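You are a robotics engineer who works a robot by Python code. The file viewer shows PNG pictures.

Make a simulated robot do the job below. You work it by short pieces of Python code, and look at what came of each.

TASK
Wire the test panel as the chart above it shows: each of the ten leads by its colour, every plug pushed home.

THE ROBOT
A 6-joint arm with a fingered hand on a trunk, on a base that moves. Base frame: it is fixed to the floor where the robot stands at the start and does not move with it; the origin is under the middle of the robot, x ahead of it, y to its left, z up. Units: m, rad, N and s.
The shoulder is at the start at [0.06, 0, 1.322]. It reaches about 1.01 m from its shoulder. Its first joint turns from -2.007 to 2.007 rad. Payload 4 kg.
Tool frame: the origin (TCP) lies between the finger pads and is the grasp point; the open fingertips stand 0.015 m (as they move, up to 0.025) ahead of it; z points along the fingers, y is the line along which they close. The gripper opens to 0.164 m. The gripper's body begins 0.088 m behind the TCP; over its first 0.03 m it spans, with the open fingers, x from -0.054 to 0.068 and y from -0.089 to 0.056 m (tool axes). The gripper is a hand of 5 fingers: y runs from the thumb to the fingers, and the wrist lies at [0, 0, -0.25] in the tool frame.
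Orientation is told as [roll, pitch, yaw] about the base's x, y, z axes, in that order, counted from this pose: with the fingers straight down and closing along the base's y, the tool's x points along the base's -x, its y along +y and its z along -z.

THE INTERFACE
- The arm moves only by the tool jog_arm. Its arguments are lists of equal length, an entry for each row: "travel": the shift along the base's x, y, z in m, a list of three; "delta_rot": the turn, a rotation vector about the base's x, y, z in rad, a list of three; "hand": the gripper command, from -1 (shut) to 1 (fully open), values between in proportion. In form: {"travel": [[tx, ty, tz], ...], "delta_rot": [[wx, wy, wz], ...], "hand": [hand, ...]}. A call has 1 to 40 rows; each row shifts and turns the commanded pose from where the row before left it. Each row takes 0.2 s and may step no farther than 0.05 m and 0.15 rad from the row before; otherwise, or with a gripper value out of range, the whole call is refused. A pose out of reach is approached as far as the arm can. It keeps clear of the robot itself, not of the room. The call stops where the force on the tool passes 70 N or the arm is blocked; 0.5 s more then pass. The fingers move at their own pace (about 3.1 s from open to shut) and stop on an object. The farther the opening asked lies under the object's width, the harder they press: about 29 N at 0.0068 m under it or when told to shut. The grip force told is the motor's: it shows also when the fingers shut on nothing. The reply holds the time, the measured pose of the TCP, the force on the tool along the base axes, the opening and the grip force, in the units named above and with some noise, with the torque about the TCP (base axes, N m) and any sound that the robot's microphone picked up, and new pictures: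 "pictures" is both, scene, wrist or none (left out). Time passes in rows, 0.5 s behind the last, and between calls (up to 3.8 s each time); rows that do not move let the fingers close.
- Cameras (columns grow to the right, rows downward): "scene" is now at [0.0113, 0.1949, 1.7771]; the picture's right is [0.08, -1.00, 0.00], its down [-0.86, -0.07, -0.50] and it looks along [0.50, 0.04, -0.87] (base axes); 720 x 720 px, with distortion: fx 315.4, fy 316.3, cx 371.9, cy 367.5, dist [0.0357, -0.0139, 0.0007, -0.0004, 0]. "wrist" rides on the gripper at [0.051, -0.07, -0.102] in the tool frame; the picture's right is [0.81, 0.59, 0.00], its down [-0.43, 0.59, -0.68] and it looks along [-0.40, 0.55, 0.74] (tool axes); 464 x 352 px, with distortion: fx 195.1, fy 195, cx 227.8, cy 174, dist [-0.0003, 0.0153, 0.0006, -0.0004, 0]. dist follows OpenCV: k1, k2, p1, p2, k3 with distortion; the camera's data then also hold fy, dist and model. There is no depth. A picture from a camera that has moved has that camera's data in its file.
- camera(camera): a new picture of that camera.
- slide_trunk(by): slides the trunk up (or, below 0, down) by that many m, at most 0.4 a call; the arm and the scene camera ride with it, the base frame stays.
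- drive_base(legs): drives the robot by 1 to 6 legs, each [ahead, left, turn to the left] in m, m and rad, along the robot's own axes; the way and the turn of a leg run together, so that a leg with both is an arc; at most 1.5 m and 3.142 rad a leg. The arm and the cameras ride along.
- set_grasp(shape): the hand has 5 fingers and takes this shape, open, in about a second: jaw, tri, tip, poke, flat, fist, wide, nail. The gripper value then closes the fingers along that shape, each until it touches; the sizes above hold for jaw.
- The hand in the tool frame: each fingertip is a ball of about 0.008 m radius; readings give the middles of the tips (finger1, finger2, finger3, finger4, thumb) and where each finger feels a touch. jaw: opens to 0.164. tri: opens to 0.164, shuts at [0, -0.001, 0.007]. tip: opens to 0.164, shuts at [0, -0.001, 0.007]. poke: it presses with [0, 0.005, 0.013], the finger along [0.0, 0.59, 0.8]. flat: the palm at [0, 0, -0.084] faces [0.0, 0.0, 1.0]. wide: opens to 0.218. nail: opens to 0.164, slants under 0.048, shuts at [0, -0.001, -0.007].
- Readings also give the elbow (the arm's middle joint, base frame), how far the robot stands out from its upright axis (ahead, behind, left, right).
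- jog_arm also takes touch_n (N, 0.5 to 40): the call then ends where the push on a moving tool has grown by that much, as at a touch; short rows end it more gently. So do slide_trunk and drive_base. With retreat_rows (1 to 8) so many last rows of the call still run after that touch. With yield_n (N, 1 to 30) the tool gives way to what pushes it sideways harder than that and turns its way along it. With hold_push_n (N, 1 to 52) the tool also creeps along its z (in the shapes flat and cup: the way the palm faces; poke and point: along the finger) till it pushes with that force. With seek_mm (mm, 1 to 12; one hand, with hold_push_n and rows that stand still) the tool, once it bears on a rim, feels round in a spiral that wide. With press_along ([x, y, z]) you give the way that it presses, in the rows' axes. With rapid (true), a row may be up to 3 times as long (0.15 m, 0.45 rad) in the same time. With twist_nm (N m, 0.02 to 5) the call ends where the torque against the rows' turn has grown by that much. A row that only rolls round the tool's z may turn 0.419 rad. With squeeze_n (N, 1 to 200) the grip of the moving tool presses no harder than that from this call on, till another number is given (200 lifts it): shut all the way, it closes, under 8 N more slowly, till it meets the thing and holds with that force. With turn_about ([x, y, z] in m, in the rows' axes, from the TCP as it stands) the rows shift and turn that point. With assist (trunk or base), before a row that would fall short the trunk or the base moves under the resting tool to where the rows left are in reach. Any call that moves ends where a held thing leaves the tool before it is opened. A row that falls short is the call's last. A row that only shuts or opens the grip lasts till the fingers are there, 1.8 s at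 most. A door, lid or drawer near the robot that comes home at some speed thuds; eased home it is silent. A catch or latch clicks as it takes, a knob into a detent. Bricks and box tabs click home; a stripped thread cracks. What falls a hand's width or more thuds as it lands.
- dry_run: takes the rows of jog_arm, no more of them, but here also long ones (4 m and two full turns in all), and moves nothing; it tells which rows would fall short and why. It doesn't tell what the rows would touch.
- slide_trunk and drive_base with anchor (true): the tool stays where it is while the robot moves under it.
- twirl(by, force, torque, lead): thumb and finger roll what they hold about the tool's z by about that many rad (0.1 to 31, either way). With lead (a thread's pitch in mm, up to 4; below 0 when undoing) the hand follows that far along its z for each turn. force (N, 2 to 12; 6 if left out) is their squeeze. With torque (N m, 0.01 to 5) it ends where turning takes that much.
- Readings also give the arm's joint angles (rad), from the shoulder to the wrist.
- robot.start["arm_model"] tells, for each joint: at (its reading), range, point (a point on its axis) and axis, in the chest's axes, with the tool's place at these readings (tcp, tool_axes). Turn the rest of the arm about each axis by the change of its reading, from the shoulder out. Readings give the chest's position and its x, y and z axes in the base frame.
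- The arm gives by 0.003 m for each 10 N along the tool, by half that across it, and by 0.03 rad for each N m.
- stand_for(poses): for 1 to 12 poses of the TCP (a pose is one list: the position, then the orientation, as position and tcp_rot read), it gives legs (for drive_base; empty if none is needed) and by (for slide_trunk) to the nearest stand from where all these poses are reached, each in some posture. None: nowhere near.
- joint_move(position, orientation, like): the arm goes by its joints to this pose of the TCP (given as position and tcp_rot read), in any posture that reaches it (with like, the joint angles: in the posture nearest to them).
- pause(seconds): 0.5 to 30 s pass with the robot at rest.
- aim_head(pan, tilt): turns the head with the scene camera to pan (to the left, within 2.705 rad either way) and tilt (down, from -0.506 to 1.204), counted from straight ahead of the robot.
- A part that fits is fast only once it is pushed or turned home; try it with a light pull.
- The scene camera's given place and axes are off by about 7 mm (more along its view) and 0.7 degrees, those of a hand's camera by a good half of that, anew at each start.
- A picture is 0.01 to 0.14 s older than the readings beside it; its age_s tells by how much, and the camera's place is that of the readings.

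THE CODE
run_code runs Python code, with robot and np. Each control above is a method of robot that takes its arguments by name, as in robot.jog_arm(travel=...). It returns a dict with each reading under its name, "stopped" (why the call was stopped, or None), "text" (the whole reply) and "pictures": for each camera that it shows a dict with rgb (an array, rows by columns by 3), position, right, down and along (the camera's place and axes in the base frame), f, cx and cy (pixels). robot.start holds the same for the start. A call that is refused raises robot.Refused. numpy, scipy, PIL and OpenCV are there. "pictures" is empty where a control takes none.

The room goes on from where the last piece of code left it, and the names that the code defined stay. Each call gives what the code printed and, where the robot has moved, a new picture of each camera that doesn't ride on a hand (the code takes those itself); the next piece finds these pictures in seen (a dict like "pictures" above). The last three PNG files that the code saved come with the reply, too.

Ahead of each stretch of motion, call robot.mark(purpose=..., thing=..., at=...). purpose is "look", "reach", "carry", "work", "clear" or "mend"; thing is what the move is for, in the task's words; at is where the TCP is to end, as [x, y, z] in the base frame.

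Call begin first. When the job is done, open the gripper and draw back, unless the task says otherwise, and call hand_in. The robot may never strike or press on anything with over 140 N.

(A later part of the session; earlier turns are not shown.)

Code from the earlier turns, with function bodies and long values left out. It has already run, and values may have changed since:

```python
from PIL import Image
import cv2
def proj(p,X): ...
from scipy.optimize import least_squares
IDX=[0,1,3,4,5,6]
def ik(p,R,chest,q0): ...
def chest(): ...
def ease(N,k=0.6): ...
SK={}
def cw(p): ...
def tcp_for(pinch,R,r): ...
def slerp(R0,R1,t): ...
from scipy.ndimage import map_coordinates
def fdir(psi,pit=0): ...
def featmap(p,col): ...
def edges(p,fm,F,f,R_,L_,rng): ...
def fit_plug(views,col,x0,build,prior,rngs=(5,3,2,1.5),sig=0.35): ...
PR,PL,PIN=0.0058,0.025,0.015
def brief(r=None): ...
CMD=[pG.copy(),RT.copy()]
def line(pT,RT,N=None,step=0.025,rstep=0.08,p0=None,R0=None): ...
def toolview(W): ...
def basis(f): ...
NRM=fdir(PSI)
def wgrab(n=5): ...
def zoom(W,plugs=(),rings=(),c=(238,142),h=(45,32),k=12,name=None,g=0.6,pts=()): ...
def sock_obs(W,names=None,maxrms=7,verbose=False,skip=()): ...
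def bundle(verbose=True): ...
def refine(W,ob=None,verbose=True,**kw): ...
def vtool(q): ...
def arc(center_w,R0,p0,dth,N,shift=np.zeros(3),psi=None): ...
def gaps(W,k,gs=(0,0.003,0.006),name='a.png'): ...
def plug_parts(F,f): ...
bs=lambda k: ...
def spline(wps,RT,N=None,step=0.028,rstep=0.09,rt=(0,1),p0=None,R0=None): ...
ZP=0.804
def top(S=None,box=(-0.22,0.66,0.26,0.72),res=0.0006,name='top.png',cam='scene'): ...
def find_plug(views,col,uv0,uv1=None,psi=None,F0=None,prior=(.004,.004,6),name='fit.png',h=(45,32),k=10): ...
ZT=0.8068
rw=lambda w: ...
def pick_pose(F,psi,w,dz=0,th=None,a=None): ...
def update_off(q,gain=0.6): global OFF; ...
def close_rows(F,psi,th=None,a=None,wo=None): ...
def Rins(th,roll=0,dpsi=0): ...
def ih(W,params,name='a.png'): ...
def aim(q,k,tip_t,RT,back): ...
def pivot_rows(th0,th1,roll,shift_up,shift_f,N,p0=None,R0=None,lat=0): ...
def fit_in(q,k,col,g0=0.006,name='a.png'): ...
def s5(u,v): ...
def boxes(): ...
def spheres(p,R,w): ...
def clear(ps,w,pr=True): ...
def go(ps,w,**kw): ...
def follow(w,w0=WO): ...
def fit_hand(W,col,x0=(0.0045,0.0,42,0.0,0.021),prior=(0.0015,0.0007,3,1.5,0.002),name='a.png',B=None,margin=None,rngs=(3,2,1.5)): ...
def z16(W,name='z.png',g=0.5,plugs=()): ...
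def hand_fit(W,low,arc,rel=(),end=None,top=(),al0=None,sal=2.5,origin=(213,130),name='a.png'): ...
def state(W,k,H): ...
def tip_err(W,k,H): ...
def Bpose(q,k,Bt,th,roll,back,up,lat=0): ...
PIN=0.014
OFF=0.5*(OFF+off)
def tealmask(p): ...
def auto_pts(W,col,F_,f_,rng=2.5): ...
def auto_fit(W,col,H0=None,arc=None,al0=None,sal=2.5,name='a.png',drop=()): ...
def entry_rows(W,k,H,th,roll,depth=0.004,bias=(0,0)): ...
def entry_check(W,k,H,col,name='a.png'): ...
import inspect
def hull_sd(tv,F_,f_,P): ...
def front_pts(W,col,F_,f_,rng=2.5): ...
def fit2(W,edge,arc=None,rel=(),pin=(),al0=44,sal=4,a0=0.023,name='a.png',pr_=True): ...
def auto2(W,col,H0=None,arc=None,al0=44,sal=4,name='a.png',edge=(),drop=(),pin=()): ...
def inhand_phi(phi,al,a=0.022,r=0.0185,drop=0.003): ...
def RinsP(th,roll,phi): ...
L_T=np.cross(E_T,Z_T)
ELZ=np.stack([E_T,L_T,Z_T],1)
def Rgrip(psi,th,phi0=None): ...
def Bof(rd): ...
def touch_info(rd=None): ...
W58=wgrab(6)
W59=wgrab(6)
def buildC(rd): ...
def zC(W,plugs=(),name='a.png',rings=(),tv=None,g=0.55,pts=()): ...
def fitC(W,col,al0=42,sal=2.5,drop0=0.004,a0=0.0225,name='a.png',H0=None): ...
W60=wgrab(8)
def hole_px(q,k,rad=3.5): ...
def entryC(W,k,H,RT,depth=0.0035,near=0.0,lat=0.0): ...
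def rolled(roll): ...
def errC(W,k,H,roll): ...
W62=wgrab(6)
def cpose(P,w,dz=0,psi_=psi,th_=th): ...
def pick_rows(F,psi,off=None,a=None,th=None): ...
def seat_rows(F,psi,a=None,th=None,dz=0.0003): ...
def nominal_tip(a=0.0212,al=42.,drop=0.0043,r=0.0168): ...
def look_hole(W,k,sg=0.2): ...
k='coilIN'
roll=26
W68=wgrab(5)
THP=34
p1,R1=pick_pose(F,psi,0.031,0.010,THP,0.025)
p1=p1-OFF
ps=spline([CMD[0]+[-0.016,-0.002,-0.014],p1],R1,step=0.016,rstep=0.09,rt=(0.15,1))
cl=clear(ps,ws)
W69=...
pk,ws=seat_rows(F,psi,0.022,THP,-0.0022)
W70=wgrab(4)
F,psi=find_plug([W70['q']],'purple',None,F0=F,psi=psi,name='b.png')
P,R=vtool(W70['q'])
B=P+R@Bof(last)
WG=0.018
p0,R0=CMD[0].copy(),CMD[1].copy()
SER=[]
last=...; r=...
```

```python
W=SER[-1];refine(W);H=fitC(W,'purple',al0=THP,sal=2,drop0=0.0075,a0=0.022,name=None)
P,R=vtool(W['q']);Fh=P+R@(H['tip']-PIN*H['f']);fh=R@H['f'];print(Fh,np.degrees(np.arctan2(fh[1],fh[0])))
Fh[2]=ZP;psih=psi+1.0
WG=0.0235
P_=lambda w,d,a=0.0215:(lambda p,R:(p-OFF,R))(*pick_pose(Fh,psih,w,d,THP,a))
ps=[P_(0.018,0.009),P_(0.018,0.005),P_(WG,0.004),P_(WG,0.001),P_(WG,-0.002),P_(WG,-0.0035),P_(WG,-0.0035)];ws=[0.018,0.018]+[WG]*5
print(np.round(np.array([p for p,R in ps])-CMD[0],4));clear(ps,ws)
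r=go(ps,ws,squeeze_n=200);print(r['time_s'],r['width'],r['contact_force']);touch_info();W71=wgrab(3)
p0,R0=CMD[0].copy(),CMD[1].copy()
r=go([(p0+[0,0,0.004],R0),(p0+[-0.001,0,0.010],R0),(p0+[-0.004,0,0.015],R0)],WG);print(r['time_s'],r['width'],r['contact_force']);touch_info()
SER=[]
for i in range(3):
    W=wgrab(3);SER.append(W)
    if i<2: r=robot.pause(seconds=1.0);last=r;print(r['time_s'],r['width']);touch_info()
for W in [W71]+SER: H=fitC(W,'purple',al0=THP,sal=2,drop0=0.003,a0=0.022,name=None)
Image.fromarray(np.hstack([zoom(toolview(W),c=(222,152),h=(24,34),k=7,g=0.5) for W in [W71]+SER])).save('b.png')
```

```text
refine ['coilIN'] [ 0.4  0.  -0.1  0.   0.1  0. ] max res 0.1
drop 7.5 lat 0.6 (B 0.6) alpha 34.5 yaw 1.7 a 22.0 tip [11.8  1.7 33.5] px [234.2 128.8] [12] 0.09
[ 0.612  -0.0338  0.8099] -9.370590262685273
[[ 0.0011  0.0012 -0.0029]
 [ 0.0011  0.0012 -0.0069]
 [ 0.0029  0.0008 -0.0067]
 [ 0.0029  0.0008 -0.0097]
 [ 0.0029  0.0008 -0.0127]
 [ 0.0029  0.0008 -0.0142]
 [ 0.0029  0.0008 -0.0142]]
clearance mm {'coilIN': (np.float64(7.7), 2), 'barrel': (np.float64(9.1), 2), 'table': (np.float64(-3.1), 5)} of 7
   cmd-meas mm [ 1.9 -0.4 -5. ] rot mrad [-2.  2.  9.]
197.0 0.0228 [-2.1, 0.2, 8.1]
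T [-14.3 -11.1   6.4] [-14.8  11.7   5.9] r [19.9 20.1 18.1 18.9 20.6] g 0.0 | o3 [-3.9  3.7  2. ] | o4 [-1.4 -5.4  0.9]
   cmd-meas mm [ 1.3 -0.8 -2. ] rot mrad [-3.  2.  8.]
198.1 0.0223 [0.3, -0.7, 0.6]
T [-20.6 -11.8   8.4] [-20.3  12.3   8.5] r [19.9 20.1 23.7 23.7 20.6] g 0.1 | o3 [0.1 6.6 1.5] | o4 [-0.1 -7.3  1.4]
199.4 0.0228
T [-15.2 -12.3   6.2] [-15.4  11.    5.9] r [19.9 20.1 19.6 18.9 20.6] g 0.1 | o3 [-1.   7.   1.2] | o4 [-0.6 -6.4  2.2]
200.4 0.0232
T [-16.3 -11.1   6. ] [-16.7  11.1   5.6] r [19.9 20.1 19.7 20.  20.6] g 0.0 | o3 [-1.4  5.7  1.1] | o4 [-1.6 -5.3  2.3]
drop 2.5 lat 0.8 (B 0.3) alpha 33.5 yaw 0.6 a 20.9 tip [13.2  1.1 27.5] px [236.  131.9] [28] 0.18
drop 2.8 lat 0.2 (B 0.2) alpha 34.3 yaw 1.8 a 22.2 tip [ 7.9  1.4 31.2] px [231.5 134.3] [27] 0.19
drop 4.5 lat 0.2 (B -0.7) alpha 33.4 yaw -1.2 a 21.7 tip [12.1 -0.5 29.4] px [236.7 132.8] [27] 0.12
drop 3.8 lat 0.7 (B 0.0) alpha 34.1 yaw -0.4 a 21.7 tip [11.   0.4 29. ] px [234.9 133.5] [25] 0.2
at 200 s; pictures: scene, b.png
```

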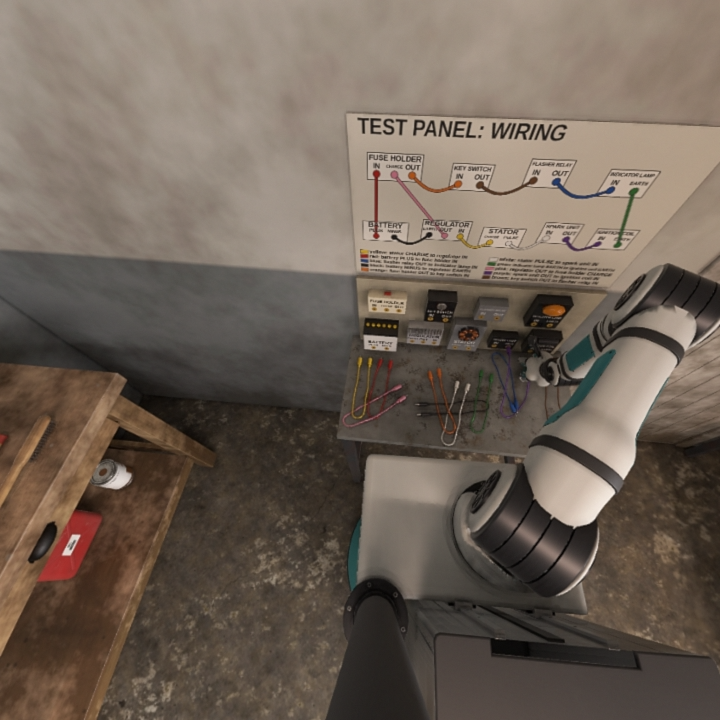

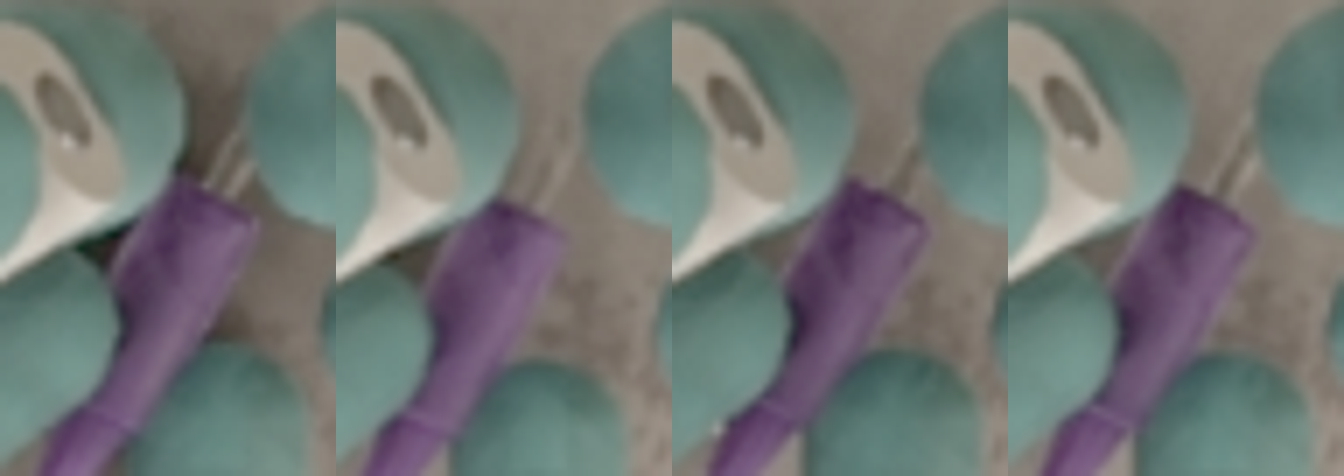

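```python
def fitC(W,col,al0=34,sal=1.5,drop0=0.004,sdrop=0.0008,a0=0.0217,name='a.png',H0=None,slat=0.0005):
    tv=toolview(W);b,B=buildC(W['rd']);x0=[drop0,0.5*B@L_T,al0,0,a0 if H0 is None else H0['a']]
    x,sd,n,res=fit_plug([tv],col,x0,b,[sdrop,slat,sal,2,0.003],rngs=(3.5,2.5,2,1.5),sig=0.55);F_,f_=b(x)[:2];tip=F_+PIN*f_
    print('drop %.1f lat %.1f (B %.1f) alpha %.1f yaw %.1f a %.1f'%(x[0]*1e3,x[1]*1e3,B@L_T*1e3,x[2],x[3],x[4]*1e3),'tip',np.round(tip@ELZ*1e3,1),'px',proj(tv,tip-0.002*f_).round(1),n,res)
    if name:
        im=zC(W,[(F_,f_)],None).copy();uv,nr,ok=edges(tv,featmap(tv,col),F_,f_,PR,PL,1.5)
        for u in uv[ok]: cv2.circle(im,tuple(((u-[194,118]+.5)*14-.5).astype(int).tolist()),2,(255,60,60),-1)
        Image.fromarray(im).save(name)
    return dict(tip=tip,f=f_,B=B,drop=x[0],al=x[2],a=x[4],lat=x[1],yaw=x[3],n=n[0],res=res)
H=fitC(SER[-1],'purple',name=None)
for th in(52,55,58,61):
    RT=Rins(th,roll);print(th,end=' ');clear([(SK[k]+0.003*NRM-RT@H['tip']-OFF,RT)],WG)
TH1=57
RT=Rins(TH1,roll);pT=SK[k]-0.0065*NRM-RT@H['tip']-OFF
ps=spline([pT-0.012*NRM+[0,0,-0.012],pT],RT,step=0.016,rstep=0.085,rt=(0.0,0.9))
cl=clear(ps,WG);print(len(ps))
if min(v[0] for v in cl.values())>2:
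    robot.mark(purpose='carry',thing='purple plug to ignition coil IN',at=list(map(float,pT)))
    r=go(ps,WG);print(r['time_s'],r['width'],r['stopped']);touch_info()
    W72=wgrab(4);look_hole(W72,k);H=fitC(W72,'purple',H0=H,drop0=0.0045);errC(W72,k,H,roll)
```

```text
drop 4.4 lat 0.4 (B 0.0) alpha 34.0 yaw 0.0 a 21.8 tip [10.7  0.4 29.5] px [234.7 133.4] [25] 0.2
52 clearance mm {'coilIN': (np.float64(-3.9), 0), 'barrel': (np.float64(5.8), 0)} of 1
55 clearance mm {'coilIN': (np.float64(-1.8), 0), 'barrel': (np.float64(7.1), 0)} of 1
58 clearance mm {'coilIN': (np.float64(0.3), 0), 'barrel': (np.float64(7.1), 0)} of 1
61 clearance mm {'coilIN': (np.float64(2.3), 0), 'barrel': (np.float64(7.3), 0)} of 1
clearance mm {'coilIN': (np.float64(9.1), 10), 'barrel': (np.float64(3.8), 3), 'table': (np.float64(12.3), 0)} of 11
11
   cmd-meas mm [ 3.  -2.4 -2. ] rot mrad [-3.  0.  6.]
203.1 0.0228 None
T [-16.3 -11.1   6. ] [-16.   11.3   7.4] r [19.9 20.1 19.7 19.6 20.6] g 0.1 | o3 [-1.5  5.7  2.5] | o4 [-2.2 -5.4  1.3]
hole [237.7 124.2] 6.8 [-3.5 -0.7] False
refine [] [0. 0. 0. 0. 0. 0.] max res None
drop 5.1 lat 0.1 (B 0.1) alpha 34.3 yaw -0.5 a 21.2 tip [10.1 -0.2 30.7] px [234.8 133.5] [24] 0.34
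tip: in -5.7 up -3.0 left 1.4 | if on the face: up -11.9 left -2.3 | if at hole height: in -7.6 left 2.6 | B back 40.2 up -11.2 left 1.8 | plug pitch 22.2 yaw -0.8
at 203 s; pictures: scene, a.png
```

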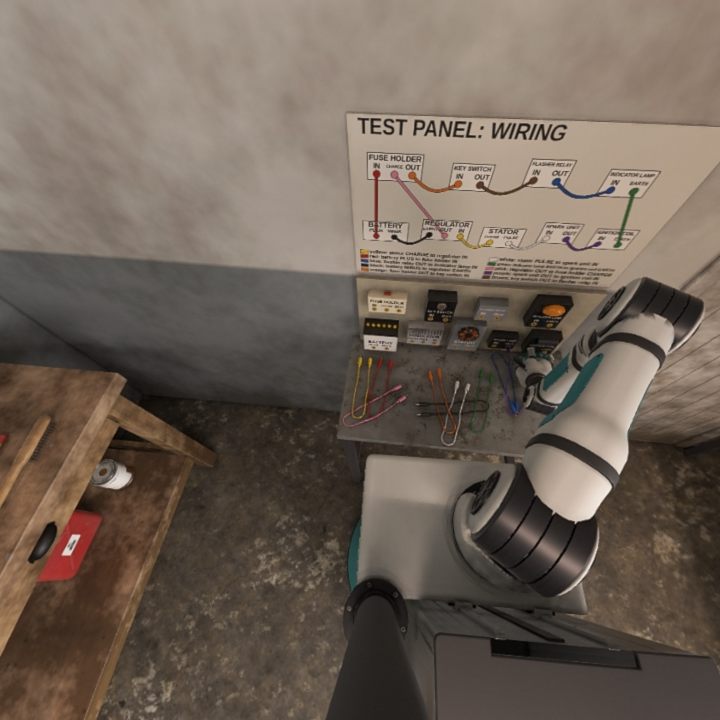

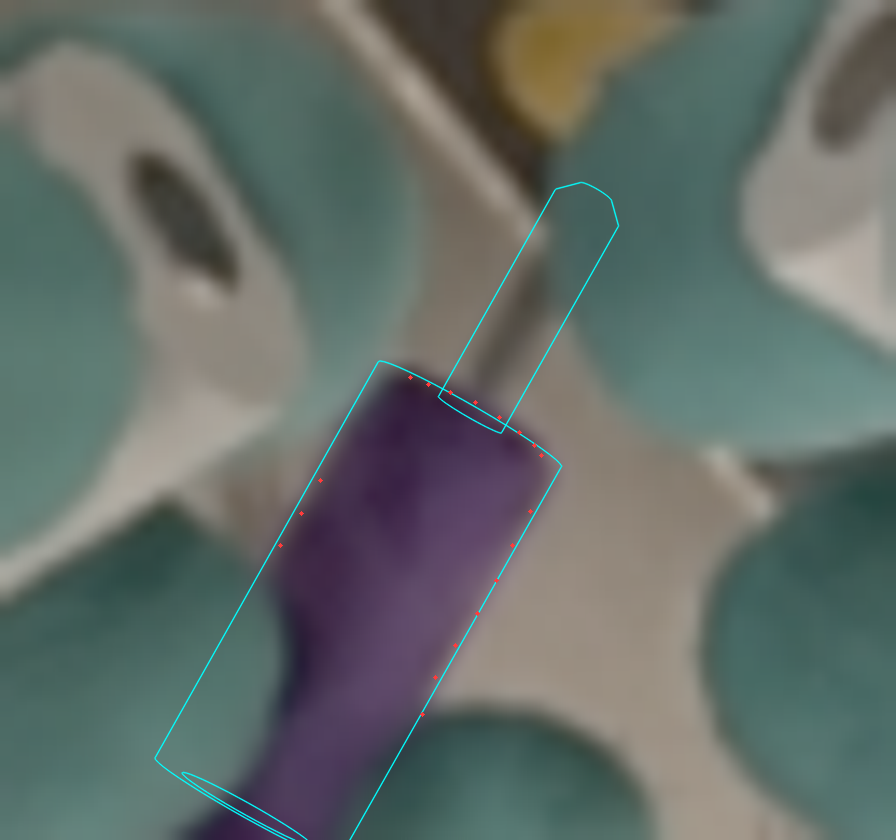

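```python
from scipy.ndimage import gaussian_filter1d
def ring_shift(q,k,Ro=0.008,hh=0.001,name=None):
    from scipy.spatial import ConvexHull
    A=np.linspace(0,2*np.pi,48,endpoint=False);a,b=basis(NRM);C=np.cos(A)[:,None]*a+np.sin(A)[:,None]*b
    U=proj(q,np.vstack([SK[k]+Ro*C,SK[k]+hh*NRM+Ro*C]));Hh=U[ConvexHull(U).vertices]
    L=np.r_[0,np.cumsum(np.linalg.norm(np.diff(np.vstack([Hh,Hh[:1]]),axis=0),axis=1))];s=np.arange(0,L[-1],1.0);Hc=np.vstack([Hh,Hh[:1]])
    Pp=np.stack([np.interp(s,L,Hc[:,i]) for i in(0,1)],1);tg=np.roll(Pp,-1,0)-np.roll(Pp,1,0);N=np.stack([tg[:,1],-tg[:,0]],1);N/=np.linalg.norm(N,axis=1)[:,None];N*=np.sign(((Pp-Pp.mean(0))*N).sum(1))[:,None]
    I=q['rgbf'];Yf=(I[...,0]+I[...,1]-2*I[...,2])/np.sqrt((I.sum(2)+30)*250);Yf=np.where(I[...,0]>I[...,1],Yf,np.minimum(Yf,0.05));Lum=I.mean(2);tm=tealmask(q);sh=np.zeros(2)
    for rng in(3.5,2,1.2):
        t=np.arange(-rng-2.5,rng+2.51,0.1);Q=(Pp+sh)[:,None]+t[None,:,None]*N[:,None];mc=lambda M:map_coordinates(M,[Q[...,1],Q[...,0]],order=1,mode='nearest')
        V=mc(Yf);T=mc(tm);G=-gaussian_filter1d(V,6,axis=1,order=1,mode='nearest')*10;G[:,:25]=0;G[:,-25:]=0;i=G.argmax(1);g=G.max(1)
        ok=(i>25)&(i<len(t)-26)&np.array([T[j,max(0,i[j]-22):i[j]+22].max()<0.3 for j in range(len(i))])&(g>0.03)
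        if ok.sum()<5: return None
        ok&=g>0.4*np.percentile(g[ok],80)
        d=t[i]+N@sh
        o=least_squares(lambda x:np.r_[(N[ok]@x[:2]+x[2]-d[ok])/0.3,x[:2]/2.5,x[2]/0.12],np.r_[sh,0],loss='cauchy');sh=o.x[:2]
    Cv=np.linalg.inv(o.jac.T@o.jac)[:2,:2]*3
    if name:
        c=proj(q,SK[k]);im=zoom(q,c=c,h=(18,16),k=20,g=0.6).copy();org=np.round(c).astype(int)-[18,16];T_=lambda u:tuple(((u-org+.5)*20-.5).astype(int).tolist())
        for u in Pp+sh: cv2.circle(im,T_(u),1,(255,0,255),-1)
        for u in (Pp+d[:,None]*N)[ok]: cv2.circle(im,T_(u),3,(255,60,60),1)
        cv2.drawMarker(im,T_(c+sh),(0,255,255),0,14,1);Image.fromarray(im).save(name)
    return sh,np.sqrt(np.diag(Cv)),int(ok.sum()),round(float(o.x[2]),2)
for W in(W58,W59,W60,W62,W68,W69):
    q=cw(W);print(hole_px(q,k)[2].round(2),ring_shift(q,k))
print(ring_shift(cw(W72),k,name='a.png'));print(ring_shift(cw(W60),k,name='b.png'))
```

```text
[-1.22 -0.69] (array([-1.3076, -0.3904]), array([0.1527, 0.1257]), 55, 0.85)
[ 0.22 -0.99] (array([-2.0347, -0.3966]), array([0.135 , 0.1628]), 71, 0.71)
[-0.29  0.11] (array([-0.2172,  0.4203]), array([0.3018, 0.2151]), 31, 0.39)
[-1.47 -0.6 ] (array([-1.5193, -0.208 ]), array([0.1433, 0.105 ]), 59, 0.83)
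[-0.1  -2.18] (array([ 0.1912, -1.8199]), array([0.3081, 0.2349]), 29, 0.54)
[-3.42  1.32] (array([-3.8193,  1.6238]), array([0.1891, 0.1268]), 75, -0.35)
(array([-2.9353, -0.9185]), array([0.3548, 0.2625]), 26, 0.11)
(array([-0.2172,  0.4203]), array([0.3018, 0.2151]), 31, 0.39)
at 203 s; pictures: a.png, b.png
```

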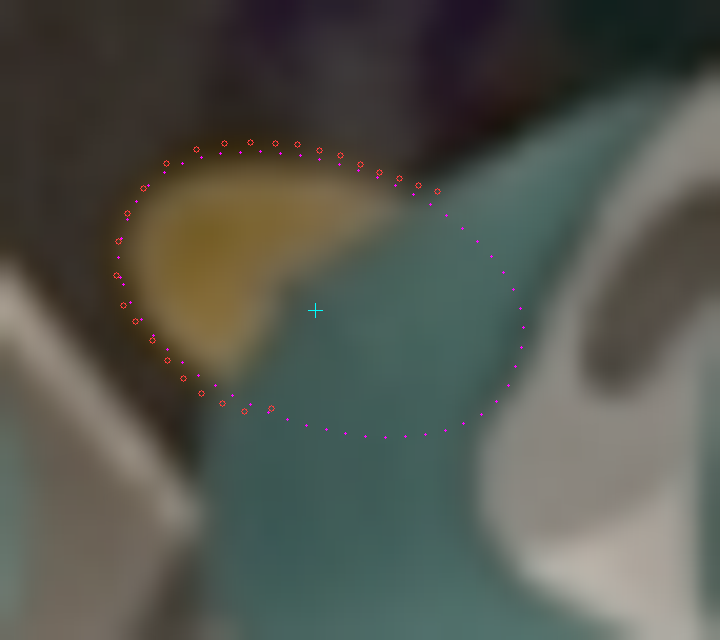

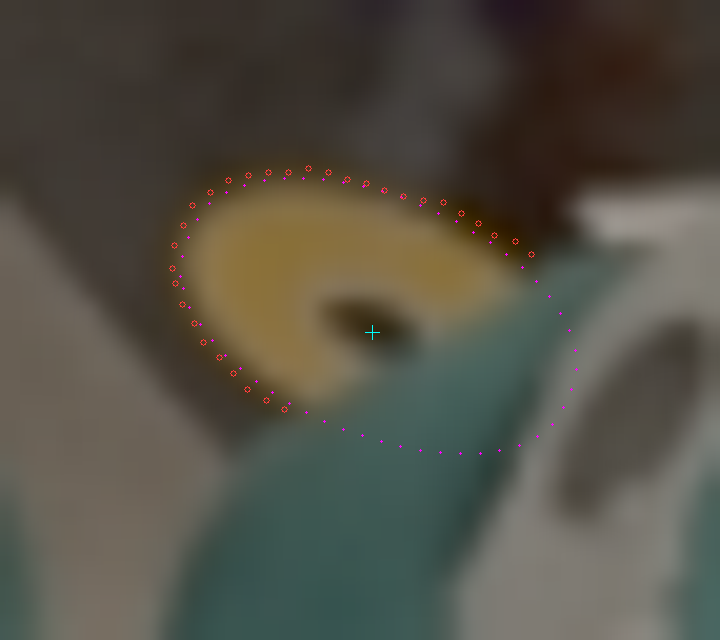

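```python
src=inspect.getsource(ring_shift).replace('x[2]/0.12]','(x[2]-0.8)/0.04*3]').replace('np.r_[sh,0]','np.r_[sh,0.8]').replace("loss='cauchy'","loss='soft_l1'").replace('return sh,','return sh-[0,0.3],');exec(src)
for W in(W58,W60,W62,W68,W69):
    q=cw(W);print(hole_px(q,k)[2].round(2),ring_shift(q,k))
def look_hole(W,k,name=None):
    q=cw(W);o=ring_shift(q,k,name=name);c,s_,dv=hole_px(q,k);ob=sock_obs(W,maxrms=10,skip=(k,))
    if o is None: print('no ring');refine(W,ob);return False
    d=o[0];sg=max(0.25,o[1].max())
    if s_>14 and np.abs(dv-d).max()<0.8: d=(2*dv+d)/3;sg=0.2
    ob[k]=(proj(q,SK[k])+d,sg);print('ring',o[0].round(1),o[1].round(2),o[2],'hole',dv.round(1),round(s_));refine(W,ob);return True
look_hole(W72,k,'a.png');H=fitC(W72,'purple',H0=H,drop0=0.004,sdrop=0.0006,name=None);errC(W72,k,H,roll)
```

```text
[-1.22 -0.69] (array([-1.331, -0.704]), array([0.1445, 0.1147]), 54, 0.81)
[-0.29  0.11] (array([0.294 , 0.5036]), array([0.2326, 0.1756]), 28, 0.8)
[-1.47 -0.6 ] (array([-1.5249, -0.5175]), array([0.1285, 0.0952]), 59, 0.8)
[-0.1  -2.18] (array([ 0.5005, -1.8892]), array([0.2248, 0.1537]), 29, 0.8)
[-3.42  1.32] (array([-3.9222,  1.2492]), array([0.1543, 0.1039]), 75, -0.17)
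ring [-2.1 -0.8] [0.21 0.19] 25 hole [-3.5 -0.7] 7
refine ['coilIN'] [ 1.4  0.5  0.1 -0.2  0.4  0.1] max res 0.4
drop 4.4 lat 0.3 (B 0.1) alpha 34.4 yaw -0.2 a 21.1 tip [10.4  0.2 30.1] px [234.7 133.4] [25] 0.37
tip: in -6.0 up -1.8 left 0.3 | if on the face: up -11.2 left -3.6 | if at hole height: in -7.1 left 1.0 | B back 40.2 up -10.6 left 0.4 | plug pitch 22.2 yaw -0.5
at 203 s; pictures: a.png
```

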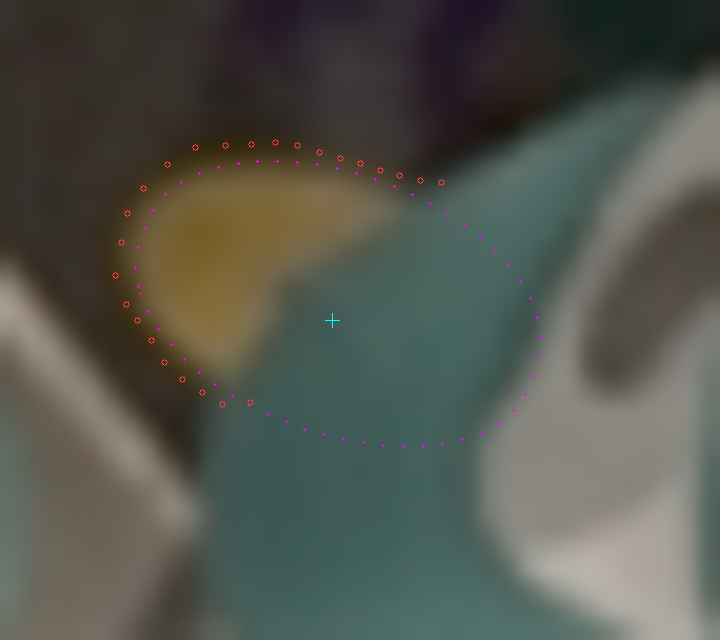

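```python
exec(src.replace('(x[2]-0.8)','(x[2]-0.48)'))
look_hole(W72,k);errC(W72,k,H,roll)
ps=entryC(W72,k,H,RT,depth=0.0028);clear(ps,WG)
robot.mark(purpose='carry',thing='purple plug into ignition coil IN',at=list(map(float,ps[-1][0])))
r=go(ps,WG);print(r['time_s'],r['width'],r.get('mean force'),r['contact_force']);touch_info()
W73=wgrab(4);look_hole(W73,k,'b.png');H1=fitC(W73,'purple',H0=H,drop0=0.0045,al0=H['al']);errC(W73,k,H1,roll)
```

```text
ring [-2.5 -1. ] [0.18 0.16] 26 hole [-3.5 -0.7] 7
refine ['coilIN'] [ 1.7  0.6  0.1 -0.2  0.4  0.1] max res 0.5
tip: in -6.0 up -1.7 left -0.1 | if on the face: up -11.2 left -3.9 | if at hole height: in -7.1 left 0.6 | B back 40.3 up -10.5 left 0.1 | plug pitch 22.2 yaw -0.5
clearance mm {'coilIN': (np.float64(0.3), 6), 'barrel': (np.float64(7.3), 6)} of 8
   cmd-meas mm [ 1.8 -1.6 -2.4] rot mrad [-4.  0.  4.]
205.4 0.0224 None [-0.5, 0.4, 0.1]
T [-16.3 -10.6   7.3] [-15.2  10.8   6. ] r [19.9 20.1 19.4 18.7 20.6] g 0.0
ring [-1.9 -0.3] [0.3  0.16] 17 hole [-2.7 -1. ] 5
refine ['coilIN'] [ 1.2  0.2  0.  -0.1  0.3  0.1] max res 0.4
drop 9.0 lat 0.1 (B 0.1) alpha 34.0 yaw -2.4 a 18.8 tip [ 6.4 -1.2 32.4] px [232.9 136.3] [17] 0.34
tip: in 1.9 up -3.4 left -1.1 | if on the face: up -0.3 left 0.1 | if at hole height: in -0.2 left 0.2 | B back 32.0 up -7.1 left 0.3 | plug pitch 22.4 yaw -2.8
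at 206 s; pictures: scene, b.png, a.png
```

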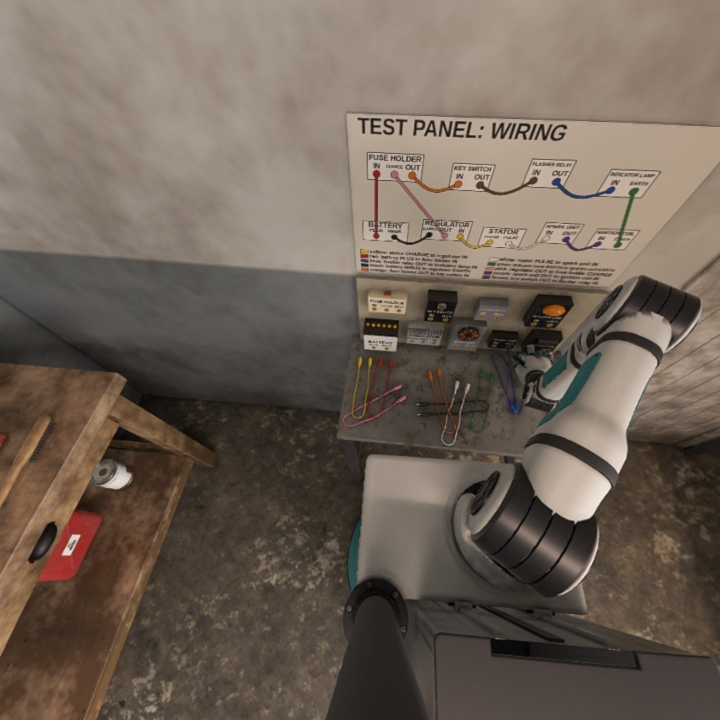

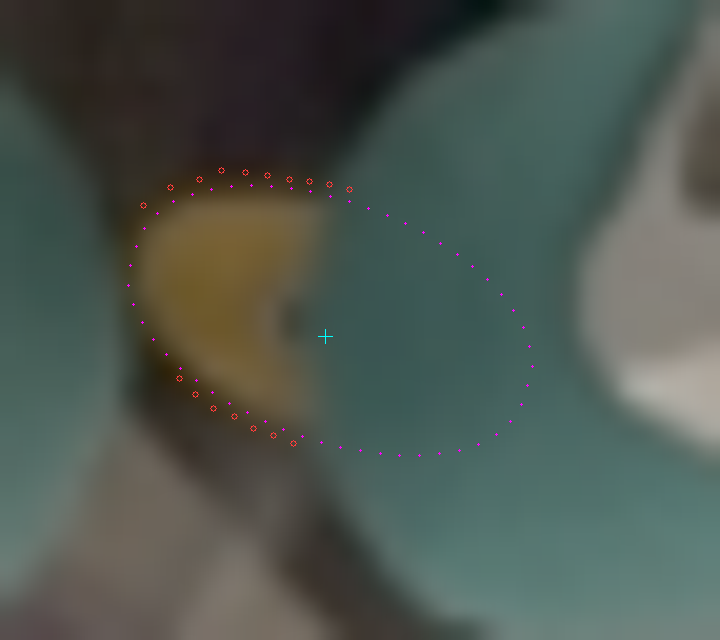

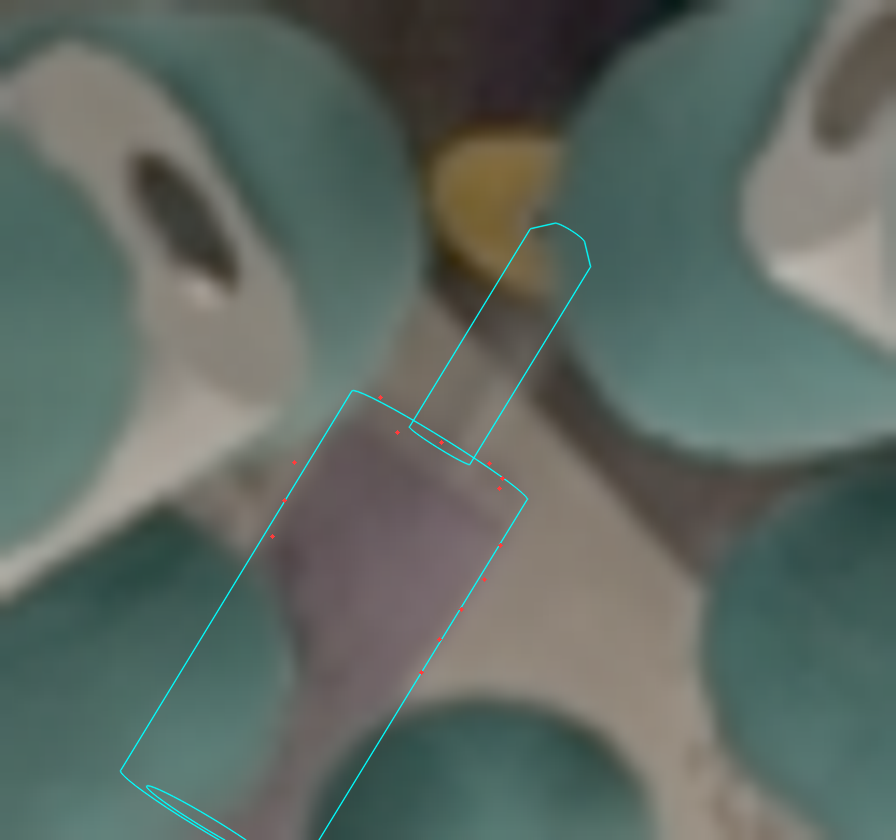

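```python
Rh=Rgrip(-10,46);ph=tcp_for([0.578,-0.022,ZT+0.022],Rh,rw(0.030))-OFF
ps=spline([CMD[0]+[-0.016,0,0.0],ph],Rh,step=0.016,rstep=0.085,rt=(0.15,1))
ws=[WG]*(len(ps)-2)+[0.03]*2
clear(ps,ws)
robot.mark(purpose='mend',thing='dropped purple plug',at=list(map(float,ph)))
r=go(ps,ws);brief()
W74=wgrab(6);refine(W74)
Image.fromarray(W74['rgb']).resize((928,704),Image.BICUBIC).save('w.png')
zoom(W74['q'],c=(226,150),h=(70,60),k=7,g=0.55,name='a.png');
```

```text
clearance mm {'coilIN': (np.float64(2.5), 0), 'barrel': (np.float64(5.2), 3)} of 10
   cmd-meas mm [ 2.6 -1.1 -2.3] rot mrad [2. 2. 4.]
{'time_s': 208.4, 'position': [0.5848, -0.0227, 0.8483], 'contact_force': [0.4, 0.0, -0.6], 'ft_torque': [-0.02, 0.0, 0.01], 'width': 0.0284, 'grasp_force': 0.1, 'stopped': None} {}
 r [22.9 23.1 23.  21.1 23.3] z [7.2 7.1 7.2 6.1 7.2]
refine ['coilIN'] [ 0.4  0.3  0.1 -0.1  0.1  0.1] max res 0.2
at 208 s; pictures: scene, w.png, a.png
```

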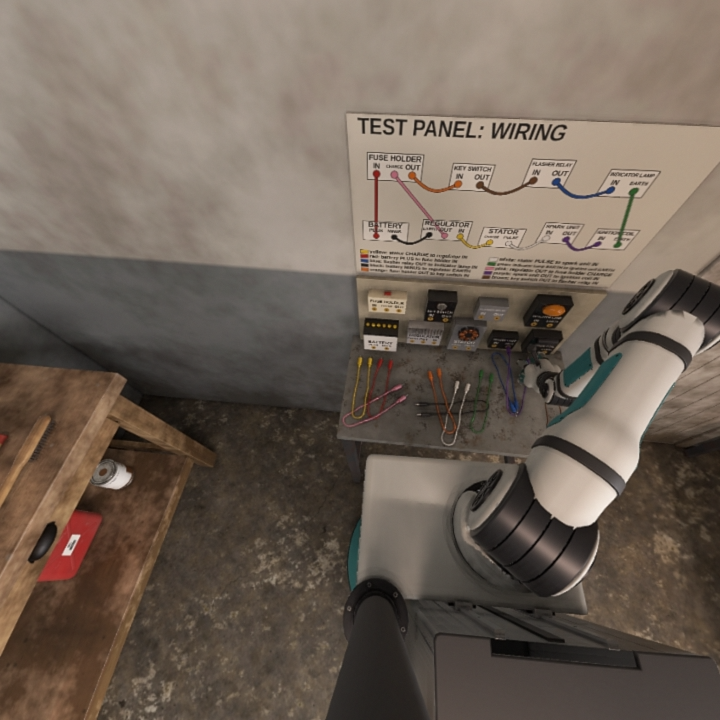

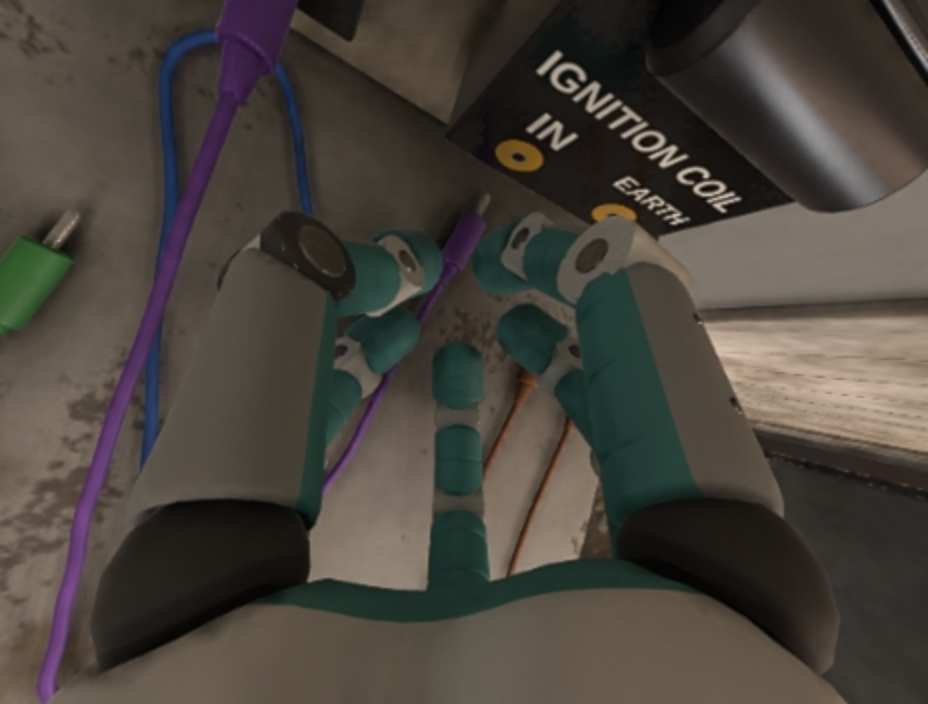

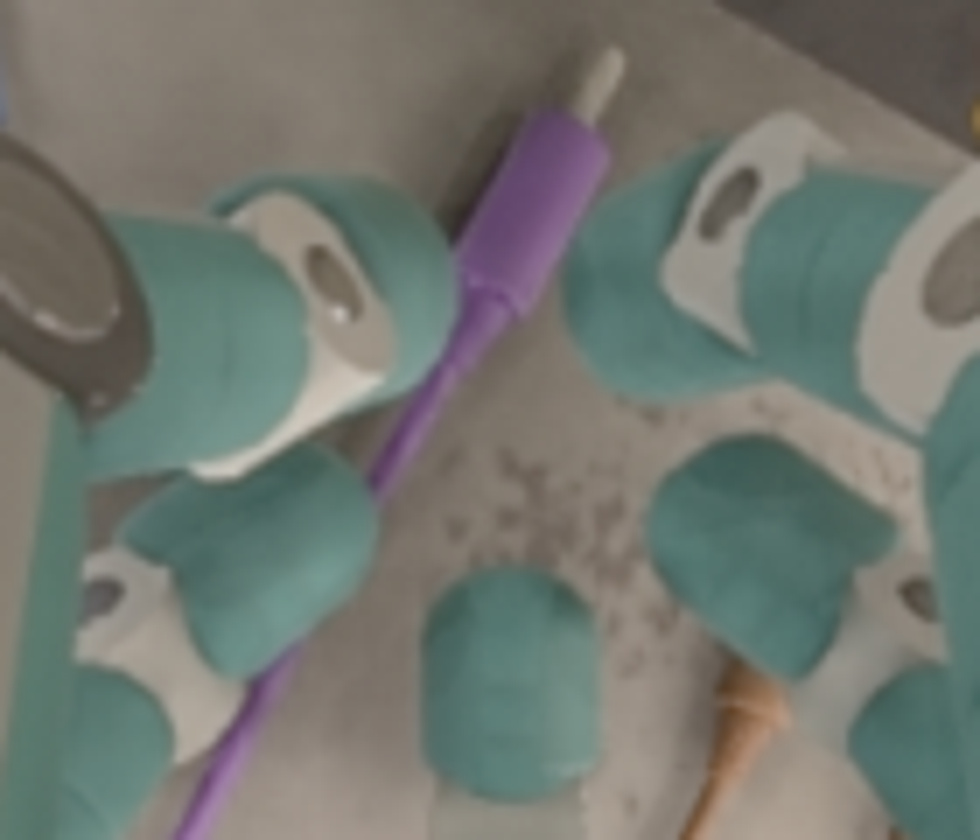

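```python
F,psi=find_plug([W74['q']],'purple',(238,107),(226,131));update_off(W74['q'],0.4)
cp=F-0.0385*fdir(psi);th=44
def cpose(P,w,dz=0,psi_=None,th_=44):
    R=Rgrip(psi if psi_ is None else psi_,th_);return tcp_for([P[0],P[1],ZT+0.0005+dz],R,rw(w))-OFF,R
p,R=cpose(cp,0.020,0.002);ps=line(p,R,step=0.012);ws=list(np.linspace(0.028,0.020,len(ps)))
for w,dz in((0.020,-0.0008),(0.015,-0.0012),(0.010,-0.0012),(0.0,-0.001)):
    ps.append(cpose(cp,max(w,0.010),dz));ws.append(w)
p0,R0=ps[-1];D=np.array([0.545,-0.022,ZP])-F;print(D)
for s in ease(11): ps.append((p0+[0,0,0.0006]+s*D,slerp(R0,Rgrip(-6,44),s)));ws.append(0.0)
clear(ps,[max(w,0.008) for w in ws])
robot.mark(purpose='mend',thing='purple lead, drawn back from under the coil',at=list(map(float,ps[-1][0])))
r=go(ps,ws,squeeze_n=5.5);brief();touch_info()
W75=wgrab(4);refine(W75)
F3,psi3=find_plug([W75['q']],'purple',None,F0=F+D,psi=-7,h=(70,70),k=5,name='b.png')
```

```text
plug purple [ 0.6437 -0.0378  0.804 ] -13.4 sd [0.0001 0.0002 0.5482] ([36], 0.33)
vis-cmd [-2.3  0.2  2.4] OFF [-2.   0.4  1.5]
[-0.0987  0.0158  0.    ]
clearance mm {'coilIN': (np.float64(2.7), 3), 'barrel': (np.float64(7.8), 1), 'table': (np.float64(-3.8), 6)} of 19
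   cmd-meas mm [ 1.1 -0.6 -3.5] rot mrad [2. 8. 8.]
{'time_s': 217.8, 'position': [0.5109, -0.0134, 0.8211], 'contact_force': [3.1, -0.5, 6.3], 'ft_torque': [0.01, -0.11, 0.0], 'width': 0.0002, 'grasp_force': 5.6, 'stopped': None} {}
 r [ 8.4 11.3  5.6  7.4  9.9] z [11.  12.1  9.6 10.9 10. ]
T [-4.1 -3.7  9.6] [-6.1  4.2 10.9] r [ 8.4 11.3  5.6  7.4  9.9] g 5.6
refine ['coilE'] [ 0.8  1.6  0.4 -0.4  0.1  0.4] max res 0.5
plug purple [ 0.5456 -0.0188  0.804 ] -15.2 sd [0.004  0.001  1.9402] ([6], 0.13)
at 218 s; pictures: scene, fit.png, b.png
```

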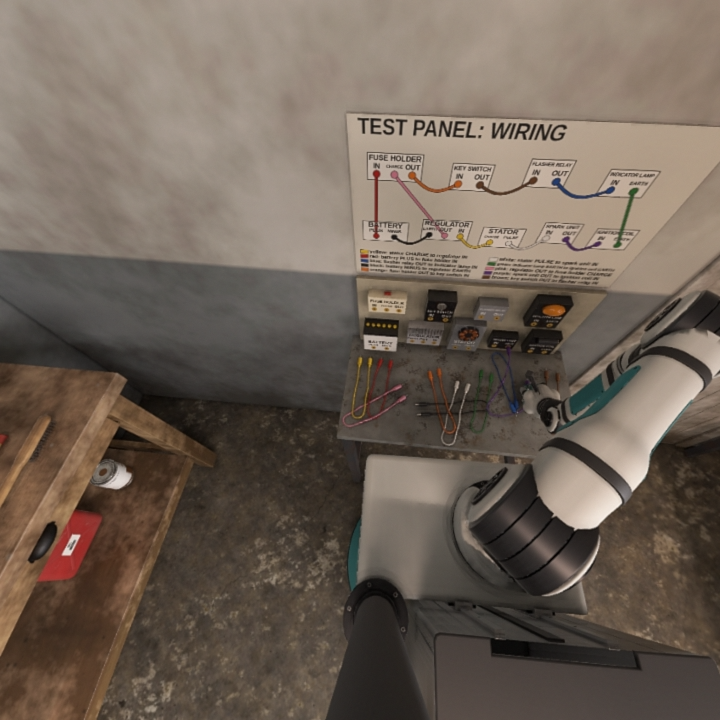

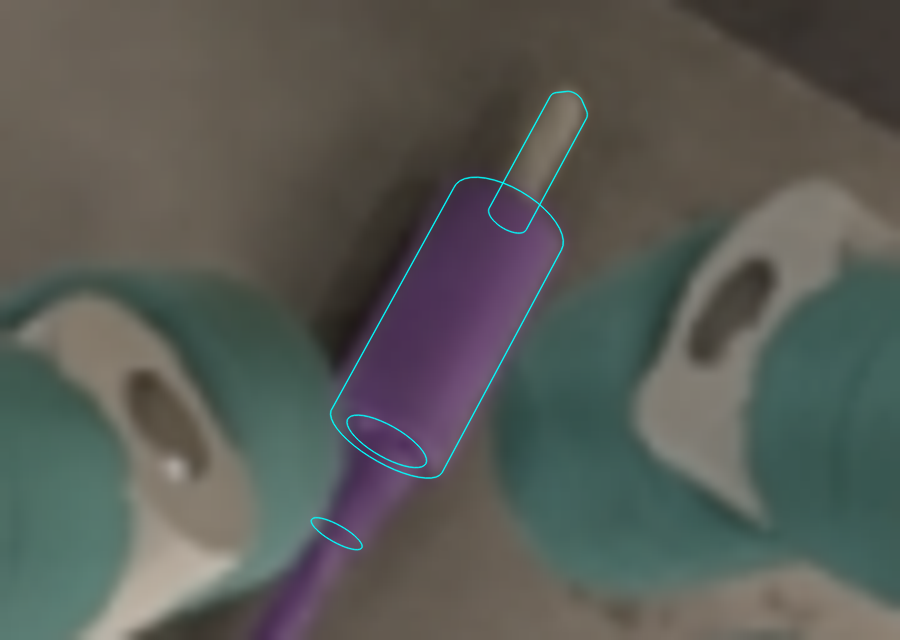

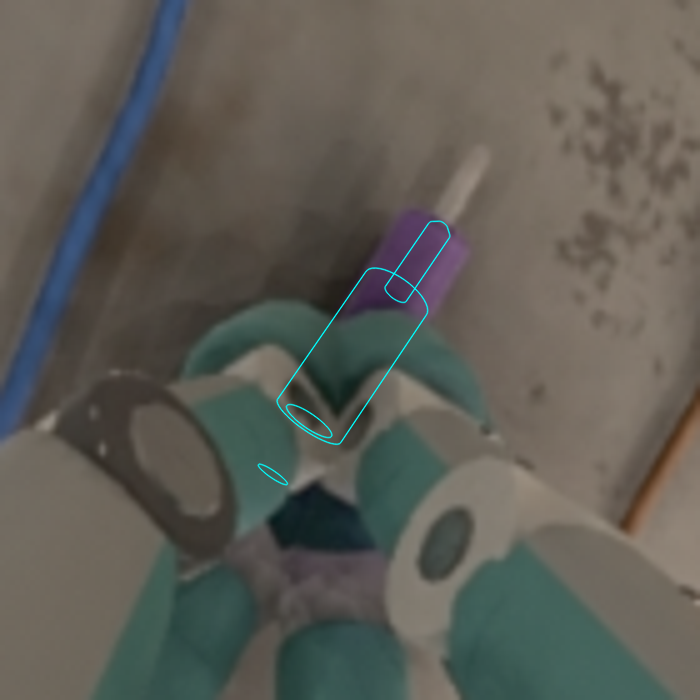

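```python
F3,psi3=find_plug([W75['q']],'purple',None,F0=np.array([0.558,-0.0225,ZP]),psi=-13,h=(70,70),k=5,name='b.png')
ZB=0.8082   # height of the tips' middles when they touch the bench
def Bp(F,psi,s,h,th,w):
    """commanded pose: middle between the two rear tips s ahead of the plug's front, h over touching the bench"""
    R=Rgrip(psi,th);B=np.r_[(F+s*fdir(psi))[:2],ZB+h];return tcp_for(B,R,rw(w))-OFF,R
def jcheck(ps,q=None,pr=True):
    q=np.array(last['joint angles']) if q is None else q;out=[]
    for p,R in ps:
        q2,e=ik(p,R,chest(),q);out.append(np.r_[q2[IDX],e,np.abs(q2-q).max()]);q=q2
    out=np.array(out)
    if pr: print(out.round(2))
    return out
ps=[Bp(F3,psi3,-0.032,0.02,th,0.032) for th in (44,38,32,26,20,15,10,5)]
jcheck(ps);clear(ps+[Bp(F3,psi3,-0.032,0,5,0.032)],0.032)
```

```text
plug purple [ 0.5569 -0.022   0.804 ] -16.1 sd [0.0002 0.0003 1.1441] ([20], 0.26)
[[ 0.66  1.15  1.95 -0.39 -0.74  1.9   0.    0.27]
 [ 0.64  1.12  1.93 -0.4  -0.58  1.94  0.    0.16]
 [ 0.62  1.09  1.89 -0.45 -0.41  2.01  0.    0.16]
 [ 0.6   1.08  1.84 -0.57 -0.25  2.15  0.    0.16]
 [ 0.59  1.08  1.78 -1.09 -0.11  2.69  0.    0.54]
 [ 0.57  1.09  1.77 -1.39 -0.07  3.    0.02  0.31]
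 [ 0.55  1.09  1.77 -1.38 -0.03  3.    0.04  0.04]
 [ 0.55  1.14  1.56  0.06  0.36  1.56  0.    1.44]]
clearance mm {'coilIN': (np.float64(12.4), 8), 'barrel': (np.float64(13.0), 8), 'table': (np.float64(2.2), 8)} of 9
at 218 s; pictures: b.png
```

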